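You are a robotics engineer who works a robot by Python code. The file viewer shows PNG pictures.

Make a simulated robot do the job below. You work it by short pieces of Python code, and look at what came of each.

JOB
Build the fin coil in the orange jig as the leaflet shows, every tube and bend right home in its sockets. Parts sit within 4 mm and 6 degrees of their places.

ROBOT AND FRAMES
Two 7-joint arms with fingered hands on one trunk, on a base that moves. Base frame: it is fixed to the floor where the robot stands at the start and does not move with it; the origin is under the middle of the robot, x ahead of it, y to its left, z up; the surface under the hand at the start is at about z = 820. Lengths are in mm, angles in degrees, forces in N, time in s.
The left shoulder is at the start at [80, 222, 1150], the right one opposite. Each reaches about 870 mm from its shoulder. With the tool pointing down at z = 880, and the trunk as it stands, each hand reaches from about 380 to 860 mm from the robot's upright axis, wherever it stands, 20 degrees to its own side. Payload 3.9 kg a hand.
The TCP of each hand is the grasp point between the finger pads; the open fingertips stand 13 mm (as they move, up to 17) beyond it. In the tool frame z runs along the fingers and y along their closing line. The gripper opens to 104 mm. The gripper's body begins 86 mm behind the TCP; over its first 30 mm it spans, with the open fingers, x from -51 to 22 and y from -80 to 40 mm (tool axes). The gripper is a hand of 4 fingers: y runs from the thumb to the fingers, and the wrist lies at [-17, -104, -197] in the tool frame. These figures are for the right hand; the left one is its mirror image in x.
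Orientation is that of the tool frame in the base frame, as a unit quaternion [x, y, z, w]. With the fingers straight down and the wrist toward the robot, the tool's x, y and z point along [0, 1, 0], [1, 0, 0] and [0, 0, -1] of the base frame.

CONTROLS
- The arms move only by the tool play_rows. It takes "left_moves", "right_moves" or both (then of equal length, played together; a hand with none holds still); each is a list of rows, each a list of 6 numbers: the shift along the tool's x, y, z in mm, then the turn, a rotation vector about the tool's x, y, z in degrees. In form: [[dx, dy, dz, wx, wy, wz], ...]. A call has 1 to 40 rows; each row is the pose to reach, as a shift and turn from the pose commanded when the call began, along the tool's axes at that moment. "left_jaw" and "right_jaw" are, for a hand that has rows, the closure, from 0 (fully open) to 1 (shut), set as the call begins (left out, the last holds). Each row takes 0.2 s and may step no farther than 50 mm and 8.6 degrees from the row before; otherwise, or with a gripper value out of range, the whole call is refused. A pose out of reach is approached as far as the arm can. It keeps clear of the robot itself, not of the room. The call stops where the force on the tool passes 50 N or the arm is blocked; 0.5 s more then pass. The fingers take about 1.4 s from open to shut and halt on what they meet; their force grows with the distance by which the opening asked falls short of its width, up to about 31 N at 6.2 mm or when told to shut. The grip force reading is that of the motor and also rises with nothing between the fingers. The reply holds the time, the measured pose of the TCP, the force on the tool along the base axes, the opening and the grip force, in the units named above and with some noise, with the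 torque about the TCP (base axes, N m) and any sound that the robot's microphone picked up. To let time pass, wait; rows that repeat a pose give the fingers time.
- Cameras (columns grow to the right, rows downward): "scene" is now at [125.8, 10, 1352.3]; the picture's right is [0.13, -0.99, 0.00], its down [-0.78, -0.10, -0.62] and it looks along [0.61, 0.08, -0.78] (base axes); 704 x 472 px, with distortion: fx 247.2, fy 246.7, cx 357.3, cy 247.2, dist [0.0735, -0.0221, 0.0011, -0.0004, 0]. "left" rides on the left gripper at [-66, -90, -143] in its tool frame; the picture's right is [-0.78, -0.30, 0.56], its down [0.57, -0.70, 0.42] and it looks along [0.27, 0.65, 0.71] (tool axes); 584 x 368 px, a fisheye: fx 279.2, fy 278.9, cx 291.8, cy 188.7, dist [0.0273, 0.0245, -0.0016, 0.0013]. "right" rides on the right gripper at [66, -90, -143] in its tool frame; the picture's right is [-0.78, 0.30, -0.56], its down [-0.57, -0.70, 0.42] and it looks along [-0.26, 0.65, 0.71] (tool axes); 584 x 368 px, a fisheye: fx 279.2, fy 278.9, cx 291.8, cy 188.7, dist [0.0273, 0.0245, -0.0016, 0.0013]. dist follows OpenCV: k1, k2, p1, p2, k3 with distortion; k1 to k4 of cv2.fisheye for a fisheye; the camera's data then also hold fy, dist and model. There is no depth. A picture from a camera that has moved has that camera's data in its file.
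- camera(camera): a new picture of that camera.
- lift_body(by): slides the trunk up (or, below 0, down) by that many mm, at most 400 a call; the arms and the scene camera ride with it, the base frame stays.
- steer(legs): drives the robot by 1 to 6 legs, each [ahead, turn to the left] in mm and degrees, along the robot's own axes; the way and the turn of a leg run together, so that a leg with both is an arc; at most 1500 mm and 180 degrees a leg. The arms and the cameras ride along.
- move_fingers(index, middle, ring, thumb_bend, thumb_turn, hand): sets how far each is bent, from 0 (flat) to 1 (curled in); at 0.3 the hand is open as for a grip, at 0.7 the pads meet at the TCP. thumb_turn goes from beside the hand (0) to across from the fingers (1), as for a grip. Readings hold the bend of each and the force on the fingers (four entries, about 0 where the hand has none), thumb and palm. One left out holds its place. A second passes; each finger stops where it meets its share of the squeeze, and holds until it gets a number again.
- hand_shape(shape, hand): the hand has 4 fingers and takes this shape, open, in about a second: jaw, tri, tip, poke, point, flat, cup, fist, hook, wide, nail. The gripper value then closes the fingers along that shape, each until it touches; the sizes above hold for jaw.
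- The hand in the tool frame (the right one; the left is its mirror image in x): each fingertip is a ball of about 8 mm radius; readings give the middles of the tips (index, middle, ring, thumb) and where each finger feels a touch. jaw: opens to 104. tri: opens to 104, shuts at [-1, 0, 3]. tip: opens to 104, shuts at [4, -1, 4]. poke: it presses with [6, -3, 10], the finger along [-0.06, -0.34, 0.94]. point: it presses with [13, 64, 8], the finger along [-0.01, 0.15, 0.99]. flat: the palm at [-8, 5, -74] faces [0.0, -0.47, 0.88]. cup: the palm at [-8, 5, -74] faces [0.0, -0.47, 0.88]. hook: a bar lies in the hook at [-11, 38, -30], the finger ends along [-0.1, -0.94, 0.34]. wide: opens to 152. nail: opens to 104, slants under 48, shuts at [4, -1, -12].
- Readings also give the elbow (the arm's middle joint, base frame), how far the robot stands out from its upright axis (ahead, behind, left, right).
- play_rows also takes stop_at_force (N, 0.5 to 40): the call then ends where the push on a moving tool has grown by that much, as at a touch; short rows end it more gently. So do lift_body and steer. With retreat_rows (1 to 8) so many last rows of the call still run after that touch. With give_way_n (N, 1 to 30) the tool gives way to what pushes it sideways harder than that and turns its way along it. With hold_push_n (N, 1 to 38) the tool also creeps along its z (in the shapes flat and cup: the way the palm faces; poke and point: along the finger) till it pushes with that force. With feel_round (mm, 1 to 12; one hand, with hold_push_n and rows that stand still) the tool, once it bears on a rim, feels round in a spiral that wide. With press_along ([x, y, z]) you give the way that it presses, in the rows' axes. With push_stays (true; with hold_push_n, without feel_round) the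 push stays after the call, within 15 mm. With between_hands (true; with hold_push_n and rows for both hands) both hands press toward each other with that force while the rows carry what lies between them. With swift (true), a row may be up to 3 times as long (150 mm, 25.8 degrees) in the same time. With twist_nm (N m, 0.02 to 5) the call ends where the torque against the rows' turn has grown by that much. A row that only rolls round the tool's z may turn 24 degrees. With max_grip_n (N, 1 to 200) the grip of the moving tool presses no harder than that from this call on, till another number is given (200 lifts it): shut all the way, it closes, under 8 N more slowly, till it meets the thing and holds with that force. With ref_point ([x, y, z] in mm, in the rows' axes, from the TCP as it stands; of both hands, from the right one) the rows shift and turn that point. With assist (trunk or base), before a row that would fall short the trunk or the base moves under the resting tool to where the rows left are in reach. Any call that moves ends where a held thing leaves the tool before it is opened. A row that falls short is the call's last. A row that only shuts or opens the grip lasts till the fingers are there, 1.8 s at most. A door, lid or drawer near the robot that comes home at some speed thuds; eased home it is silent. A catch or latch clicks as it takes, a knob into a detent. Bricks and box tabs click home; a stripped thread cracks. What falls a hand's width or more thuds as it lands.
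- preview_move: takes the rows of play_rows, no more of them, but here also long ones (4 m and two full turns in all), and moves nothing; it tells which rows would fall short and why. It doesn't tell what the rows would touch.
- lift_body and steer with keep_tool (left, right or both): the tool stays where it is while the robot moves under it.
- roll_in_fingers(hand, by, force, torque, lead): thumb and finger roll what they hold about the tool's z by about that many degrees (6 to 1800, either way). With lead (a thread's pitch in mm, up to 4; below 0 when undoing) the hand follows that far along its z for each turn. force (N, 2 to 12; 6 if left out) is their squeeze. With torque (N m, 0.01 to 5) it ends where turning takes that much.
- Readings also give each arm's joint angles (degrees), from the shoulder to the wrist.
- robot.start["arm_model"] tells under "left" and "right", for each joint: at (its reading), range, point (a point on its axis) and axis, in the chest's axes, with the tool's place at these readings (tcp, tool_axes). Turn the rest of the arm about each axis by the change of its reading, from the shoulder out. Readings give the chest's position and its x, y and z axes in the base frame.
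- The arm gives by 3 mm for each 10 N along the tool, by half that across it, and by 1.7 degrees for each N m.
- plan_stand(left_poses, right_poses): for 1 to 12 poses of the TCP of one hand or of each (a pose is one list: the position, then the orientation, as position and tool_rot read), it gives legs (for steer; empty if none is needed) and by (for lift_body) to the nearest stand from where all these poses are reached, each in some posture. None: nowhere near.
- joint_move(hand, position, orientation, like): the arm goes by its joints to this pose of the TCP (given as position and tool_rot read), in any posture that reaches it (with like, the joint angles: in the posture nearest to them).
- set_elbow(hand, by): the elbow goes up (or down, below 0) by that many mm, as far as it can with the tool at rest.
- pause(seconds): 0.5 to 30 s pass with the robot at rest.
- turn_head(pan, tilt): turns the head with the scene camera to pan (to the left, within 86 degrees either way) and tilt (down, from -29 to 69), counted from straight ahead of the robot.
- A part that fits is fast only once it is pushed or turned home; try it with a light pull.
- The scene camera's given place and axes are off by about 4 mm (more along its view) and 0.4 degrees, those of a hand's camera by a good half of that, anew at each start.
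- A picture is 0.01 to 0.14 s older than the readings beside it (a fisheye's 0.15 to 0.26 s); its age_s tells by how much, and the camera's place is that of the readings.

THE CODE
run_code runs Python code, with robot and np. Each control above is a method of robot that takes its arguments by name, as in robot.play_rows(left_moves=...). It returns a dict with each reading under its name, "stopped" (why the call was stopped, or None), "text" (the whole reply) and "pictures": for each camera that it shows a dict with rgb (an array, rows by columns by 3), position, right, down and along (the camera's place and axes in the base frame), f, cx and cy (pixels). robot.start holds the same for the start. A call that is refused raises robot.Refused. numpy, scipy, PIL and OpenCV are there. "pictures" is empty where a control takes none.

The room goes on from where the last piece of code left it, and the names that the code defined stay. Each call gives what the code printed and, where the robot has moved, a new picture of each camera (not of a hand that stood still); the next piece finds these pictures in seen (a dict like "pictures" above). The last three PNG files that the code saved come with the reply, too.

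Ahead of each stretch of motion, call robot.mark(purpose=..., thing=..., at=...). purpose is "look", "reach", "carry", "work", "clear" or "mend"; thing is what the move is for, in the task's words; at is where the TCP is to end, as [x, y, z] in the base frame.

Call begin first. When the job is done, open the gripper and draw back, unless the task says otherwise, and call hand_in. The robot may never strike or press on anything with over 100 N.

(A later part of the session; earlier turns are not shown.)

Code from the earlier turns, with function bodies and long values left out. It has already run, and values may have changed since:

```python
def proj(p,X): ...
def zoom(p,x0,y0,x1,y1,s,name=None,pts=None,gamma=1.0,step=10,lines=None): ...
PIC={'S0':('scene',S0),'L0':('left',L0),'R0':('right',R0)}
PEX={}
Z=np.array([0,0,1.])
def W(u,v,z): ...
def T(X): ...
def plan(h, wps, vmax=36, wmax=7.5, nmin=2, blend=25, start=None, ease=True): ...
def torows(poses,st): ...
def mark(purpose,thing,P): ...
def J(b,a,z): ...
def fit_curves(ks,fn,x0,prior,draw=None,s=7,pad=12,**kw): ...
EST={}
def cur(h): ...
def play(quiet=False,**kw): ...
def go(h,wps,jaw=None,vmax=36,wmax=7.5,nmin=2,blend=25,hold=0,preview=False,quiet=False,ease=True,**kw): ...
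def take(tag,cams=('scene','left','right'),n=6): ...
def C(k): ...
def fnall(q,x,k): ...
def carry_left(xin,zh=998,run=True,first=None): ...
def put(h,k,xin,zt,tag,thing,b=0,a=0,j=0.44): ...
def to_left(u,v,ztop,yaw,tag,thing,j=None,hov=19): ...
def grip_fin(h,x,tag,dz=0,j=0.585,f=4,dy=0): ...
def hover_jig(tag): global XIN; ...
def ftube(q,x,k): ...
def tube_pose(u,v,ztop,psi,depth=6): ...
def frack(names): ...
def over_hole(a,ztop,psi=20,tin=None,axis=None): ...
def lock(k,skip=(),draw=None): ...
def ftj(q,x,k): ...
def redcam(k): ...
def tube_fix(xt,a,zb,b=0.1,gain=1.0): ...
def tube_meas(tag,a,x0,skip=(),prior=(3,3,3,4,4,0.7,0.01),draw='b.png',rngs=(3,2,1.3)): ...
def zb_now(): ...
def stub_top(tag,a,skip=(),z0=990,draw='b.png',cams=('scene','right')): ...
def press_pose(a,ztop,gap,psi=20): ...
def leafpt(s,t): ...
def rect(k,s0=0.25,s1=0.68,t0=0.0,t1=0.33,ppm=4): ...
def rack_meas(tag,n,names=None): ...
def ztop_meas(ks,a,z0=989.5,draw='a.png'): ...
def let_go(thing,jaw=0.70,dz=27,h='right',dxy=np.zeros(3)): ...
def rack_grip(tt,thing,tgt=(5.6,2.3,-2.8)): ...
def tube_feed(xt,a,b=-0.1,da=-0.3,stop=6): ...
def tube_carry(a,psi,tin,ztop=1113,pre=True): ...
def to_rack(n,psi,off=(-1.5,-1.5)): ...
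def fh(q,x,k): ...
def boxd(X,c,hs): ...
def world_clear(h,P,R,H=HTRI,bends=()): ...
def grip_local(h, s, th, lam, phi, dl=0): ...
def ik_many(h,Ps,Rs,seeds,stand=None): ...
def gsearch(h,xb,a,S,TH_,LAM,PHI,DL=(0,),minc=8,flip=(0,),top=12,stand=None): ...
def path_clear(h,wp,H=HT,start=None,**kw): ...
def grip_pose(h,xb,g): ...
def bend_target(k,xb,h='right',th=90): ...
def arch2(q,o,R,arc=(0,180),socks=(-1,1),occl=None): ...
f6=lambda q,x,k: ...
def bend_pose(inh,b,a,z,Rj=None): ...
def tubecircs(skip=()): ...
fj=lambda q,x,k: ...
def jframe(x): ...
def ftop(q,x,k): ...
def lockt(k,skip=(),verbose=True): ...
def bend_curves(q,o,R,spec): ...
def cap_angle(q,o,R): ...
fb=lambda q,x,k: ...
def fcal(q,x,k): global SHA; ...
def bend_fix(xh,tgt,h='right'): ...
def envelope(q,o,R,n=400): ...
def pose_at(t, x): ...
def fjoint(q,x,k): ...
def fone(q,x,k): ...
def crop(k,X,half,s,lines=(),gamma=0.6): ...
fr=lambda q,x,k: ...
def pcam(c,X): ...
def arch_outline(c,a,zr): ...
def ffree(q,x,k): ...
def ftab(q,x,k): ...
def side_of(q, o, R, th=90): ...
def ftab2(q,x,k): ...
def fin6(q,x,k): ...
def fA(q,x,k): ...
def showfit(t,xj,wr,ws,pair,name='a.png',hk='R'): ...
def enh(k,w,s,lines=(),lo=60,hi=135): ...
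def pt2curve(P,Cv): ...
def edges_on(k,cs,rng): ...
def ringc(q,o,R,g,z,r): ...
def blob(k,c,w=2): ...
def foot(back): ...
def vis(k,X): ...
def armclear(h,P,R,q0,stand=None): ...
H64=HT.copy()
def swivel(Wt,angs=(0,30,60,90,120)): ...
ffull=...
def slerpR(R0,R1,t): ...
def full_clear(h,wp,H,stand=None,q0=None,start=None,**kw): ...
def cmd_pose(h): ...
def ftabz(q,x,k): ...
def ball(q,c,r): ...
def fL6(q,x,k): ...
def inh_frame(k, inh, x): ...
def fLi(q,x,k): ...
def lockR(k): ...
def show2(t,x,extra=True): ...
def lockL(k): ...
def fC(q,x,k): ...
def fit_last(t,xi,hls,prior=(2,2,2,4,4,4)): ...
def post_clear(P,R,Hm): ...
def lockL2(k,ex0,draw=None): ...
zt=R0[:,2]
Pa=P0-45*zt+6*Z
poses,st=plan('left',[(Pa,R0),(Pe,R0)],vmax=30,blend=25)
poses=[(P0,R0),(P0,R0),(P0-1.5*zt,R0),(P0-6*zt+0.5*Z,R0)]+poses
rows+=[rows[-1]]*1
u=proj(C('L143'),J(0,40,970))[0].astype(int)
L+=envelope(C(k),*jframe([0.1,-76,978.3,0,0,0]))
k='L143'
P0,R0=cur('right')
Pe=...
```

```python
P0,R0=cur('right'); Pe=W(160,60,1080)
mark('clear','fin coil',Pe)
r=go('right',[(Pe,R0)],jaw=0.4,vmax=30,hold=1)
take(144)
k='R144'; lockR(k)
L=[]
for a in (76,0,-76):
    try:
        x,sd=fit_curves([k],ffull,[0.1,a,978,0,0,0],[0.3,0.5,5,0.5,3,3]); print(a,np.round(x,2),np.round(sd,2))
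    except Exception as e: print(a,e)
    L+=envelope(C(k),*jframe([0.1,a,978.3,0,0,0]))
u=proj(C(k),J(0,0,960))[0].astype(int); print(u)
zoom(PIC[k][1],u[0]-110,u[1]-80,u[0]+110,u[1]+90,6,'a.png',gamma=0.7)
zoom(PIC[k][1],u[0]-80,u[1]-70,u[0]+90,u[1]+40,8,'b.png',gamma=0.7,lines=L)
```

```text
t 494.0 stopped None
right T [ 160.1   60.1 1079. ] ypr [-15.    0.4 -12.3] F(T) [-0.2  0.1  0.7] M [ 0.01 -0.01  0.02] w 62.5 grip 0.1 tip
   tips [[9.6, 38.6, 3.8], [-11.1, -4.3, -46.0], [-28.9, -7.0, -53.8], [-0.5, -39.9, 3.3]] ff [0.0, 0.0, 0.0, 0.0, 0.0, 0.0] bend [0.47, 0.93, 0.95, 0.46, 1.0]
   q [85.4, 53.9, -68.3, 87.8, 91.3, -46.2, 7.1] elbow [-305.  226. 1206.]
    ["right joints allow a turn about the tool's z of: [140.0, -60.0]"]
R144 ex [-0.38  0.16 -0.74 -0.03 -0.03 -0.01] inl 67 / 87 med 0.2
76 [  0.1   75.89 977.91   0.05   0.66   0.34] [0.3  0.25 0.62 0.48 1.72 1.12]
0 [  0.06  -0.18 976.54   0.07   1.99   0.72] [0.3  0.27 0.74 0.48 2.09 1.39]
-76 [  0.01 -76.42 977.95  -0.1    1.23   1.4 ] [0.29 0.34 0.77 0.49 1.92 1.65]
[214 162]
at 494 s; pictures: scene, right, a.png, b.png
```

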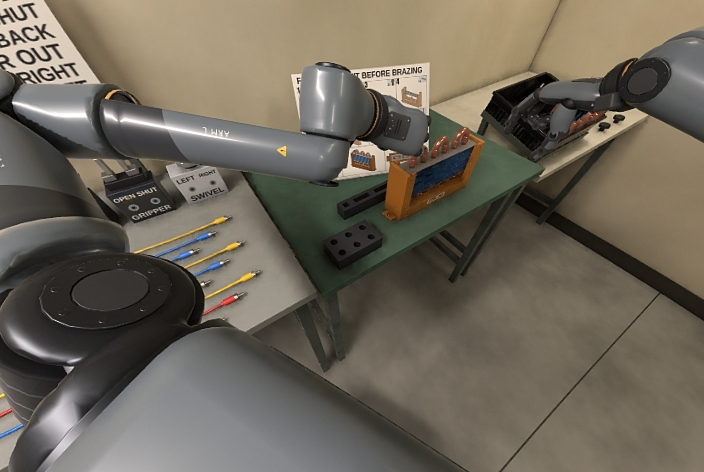

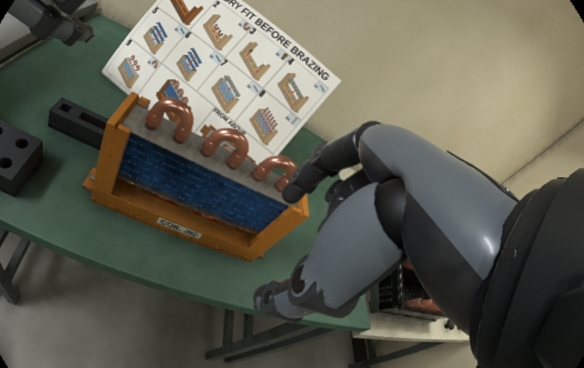

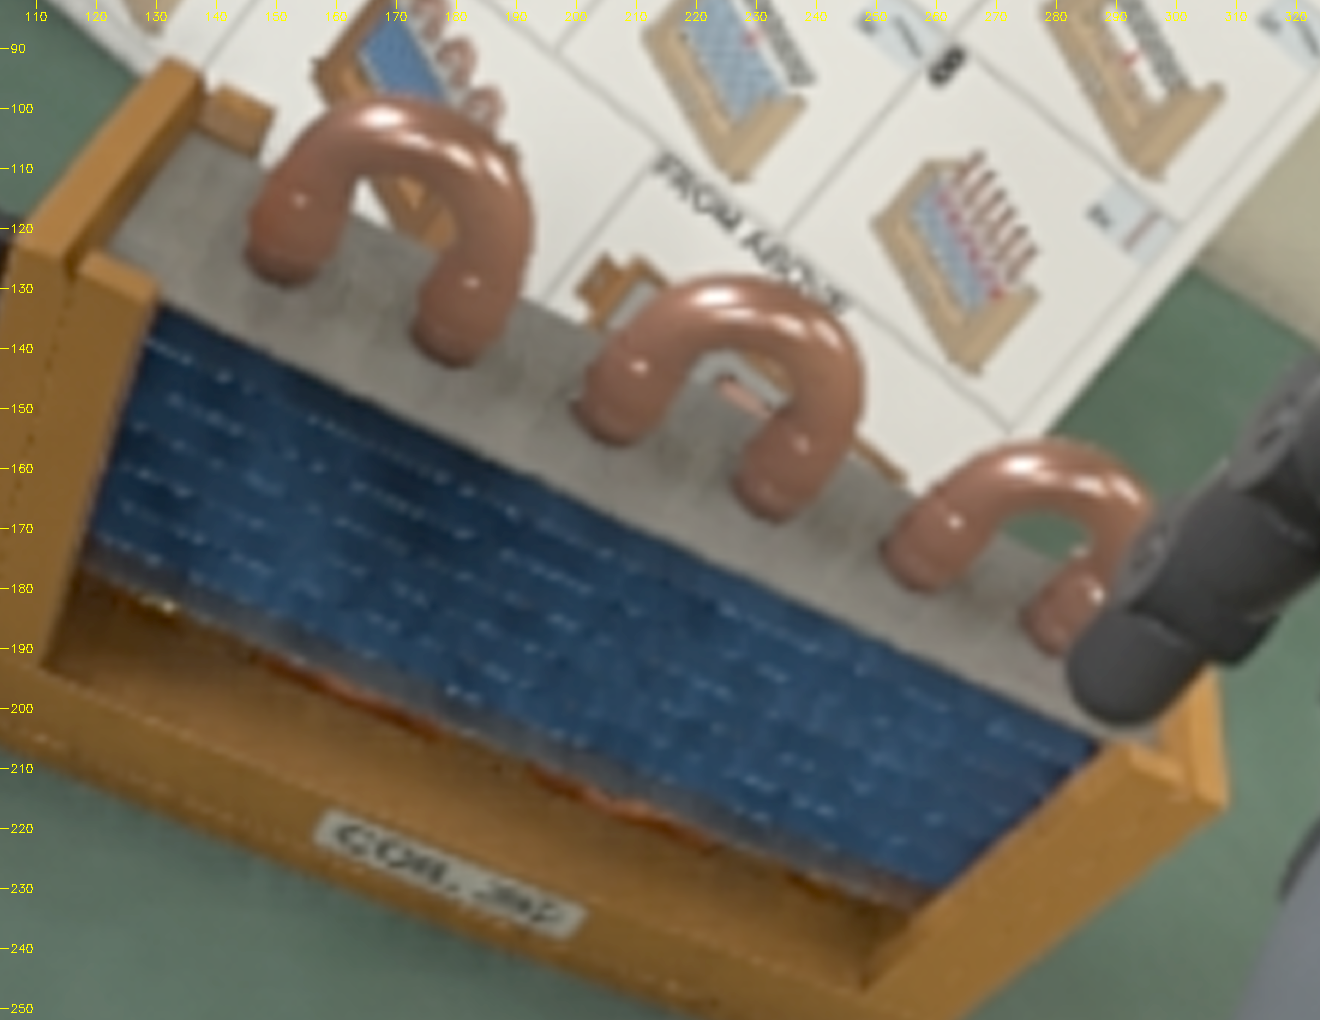

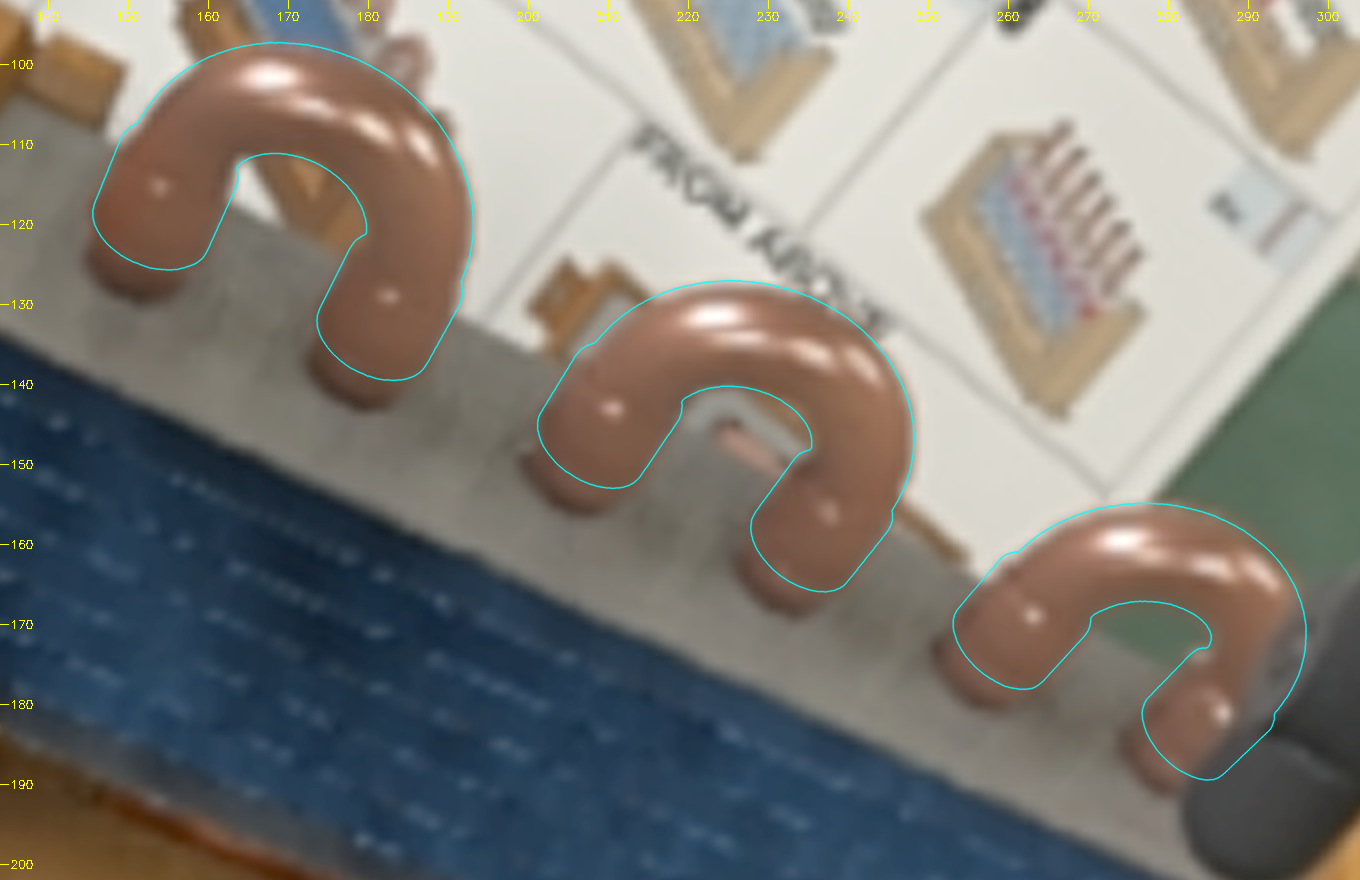

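Request:
hand_in()

```text
Handed in.
```

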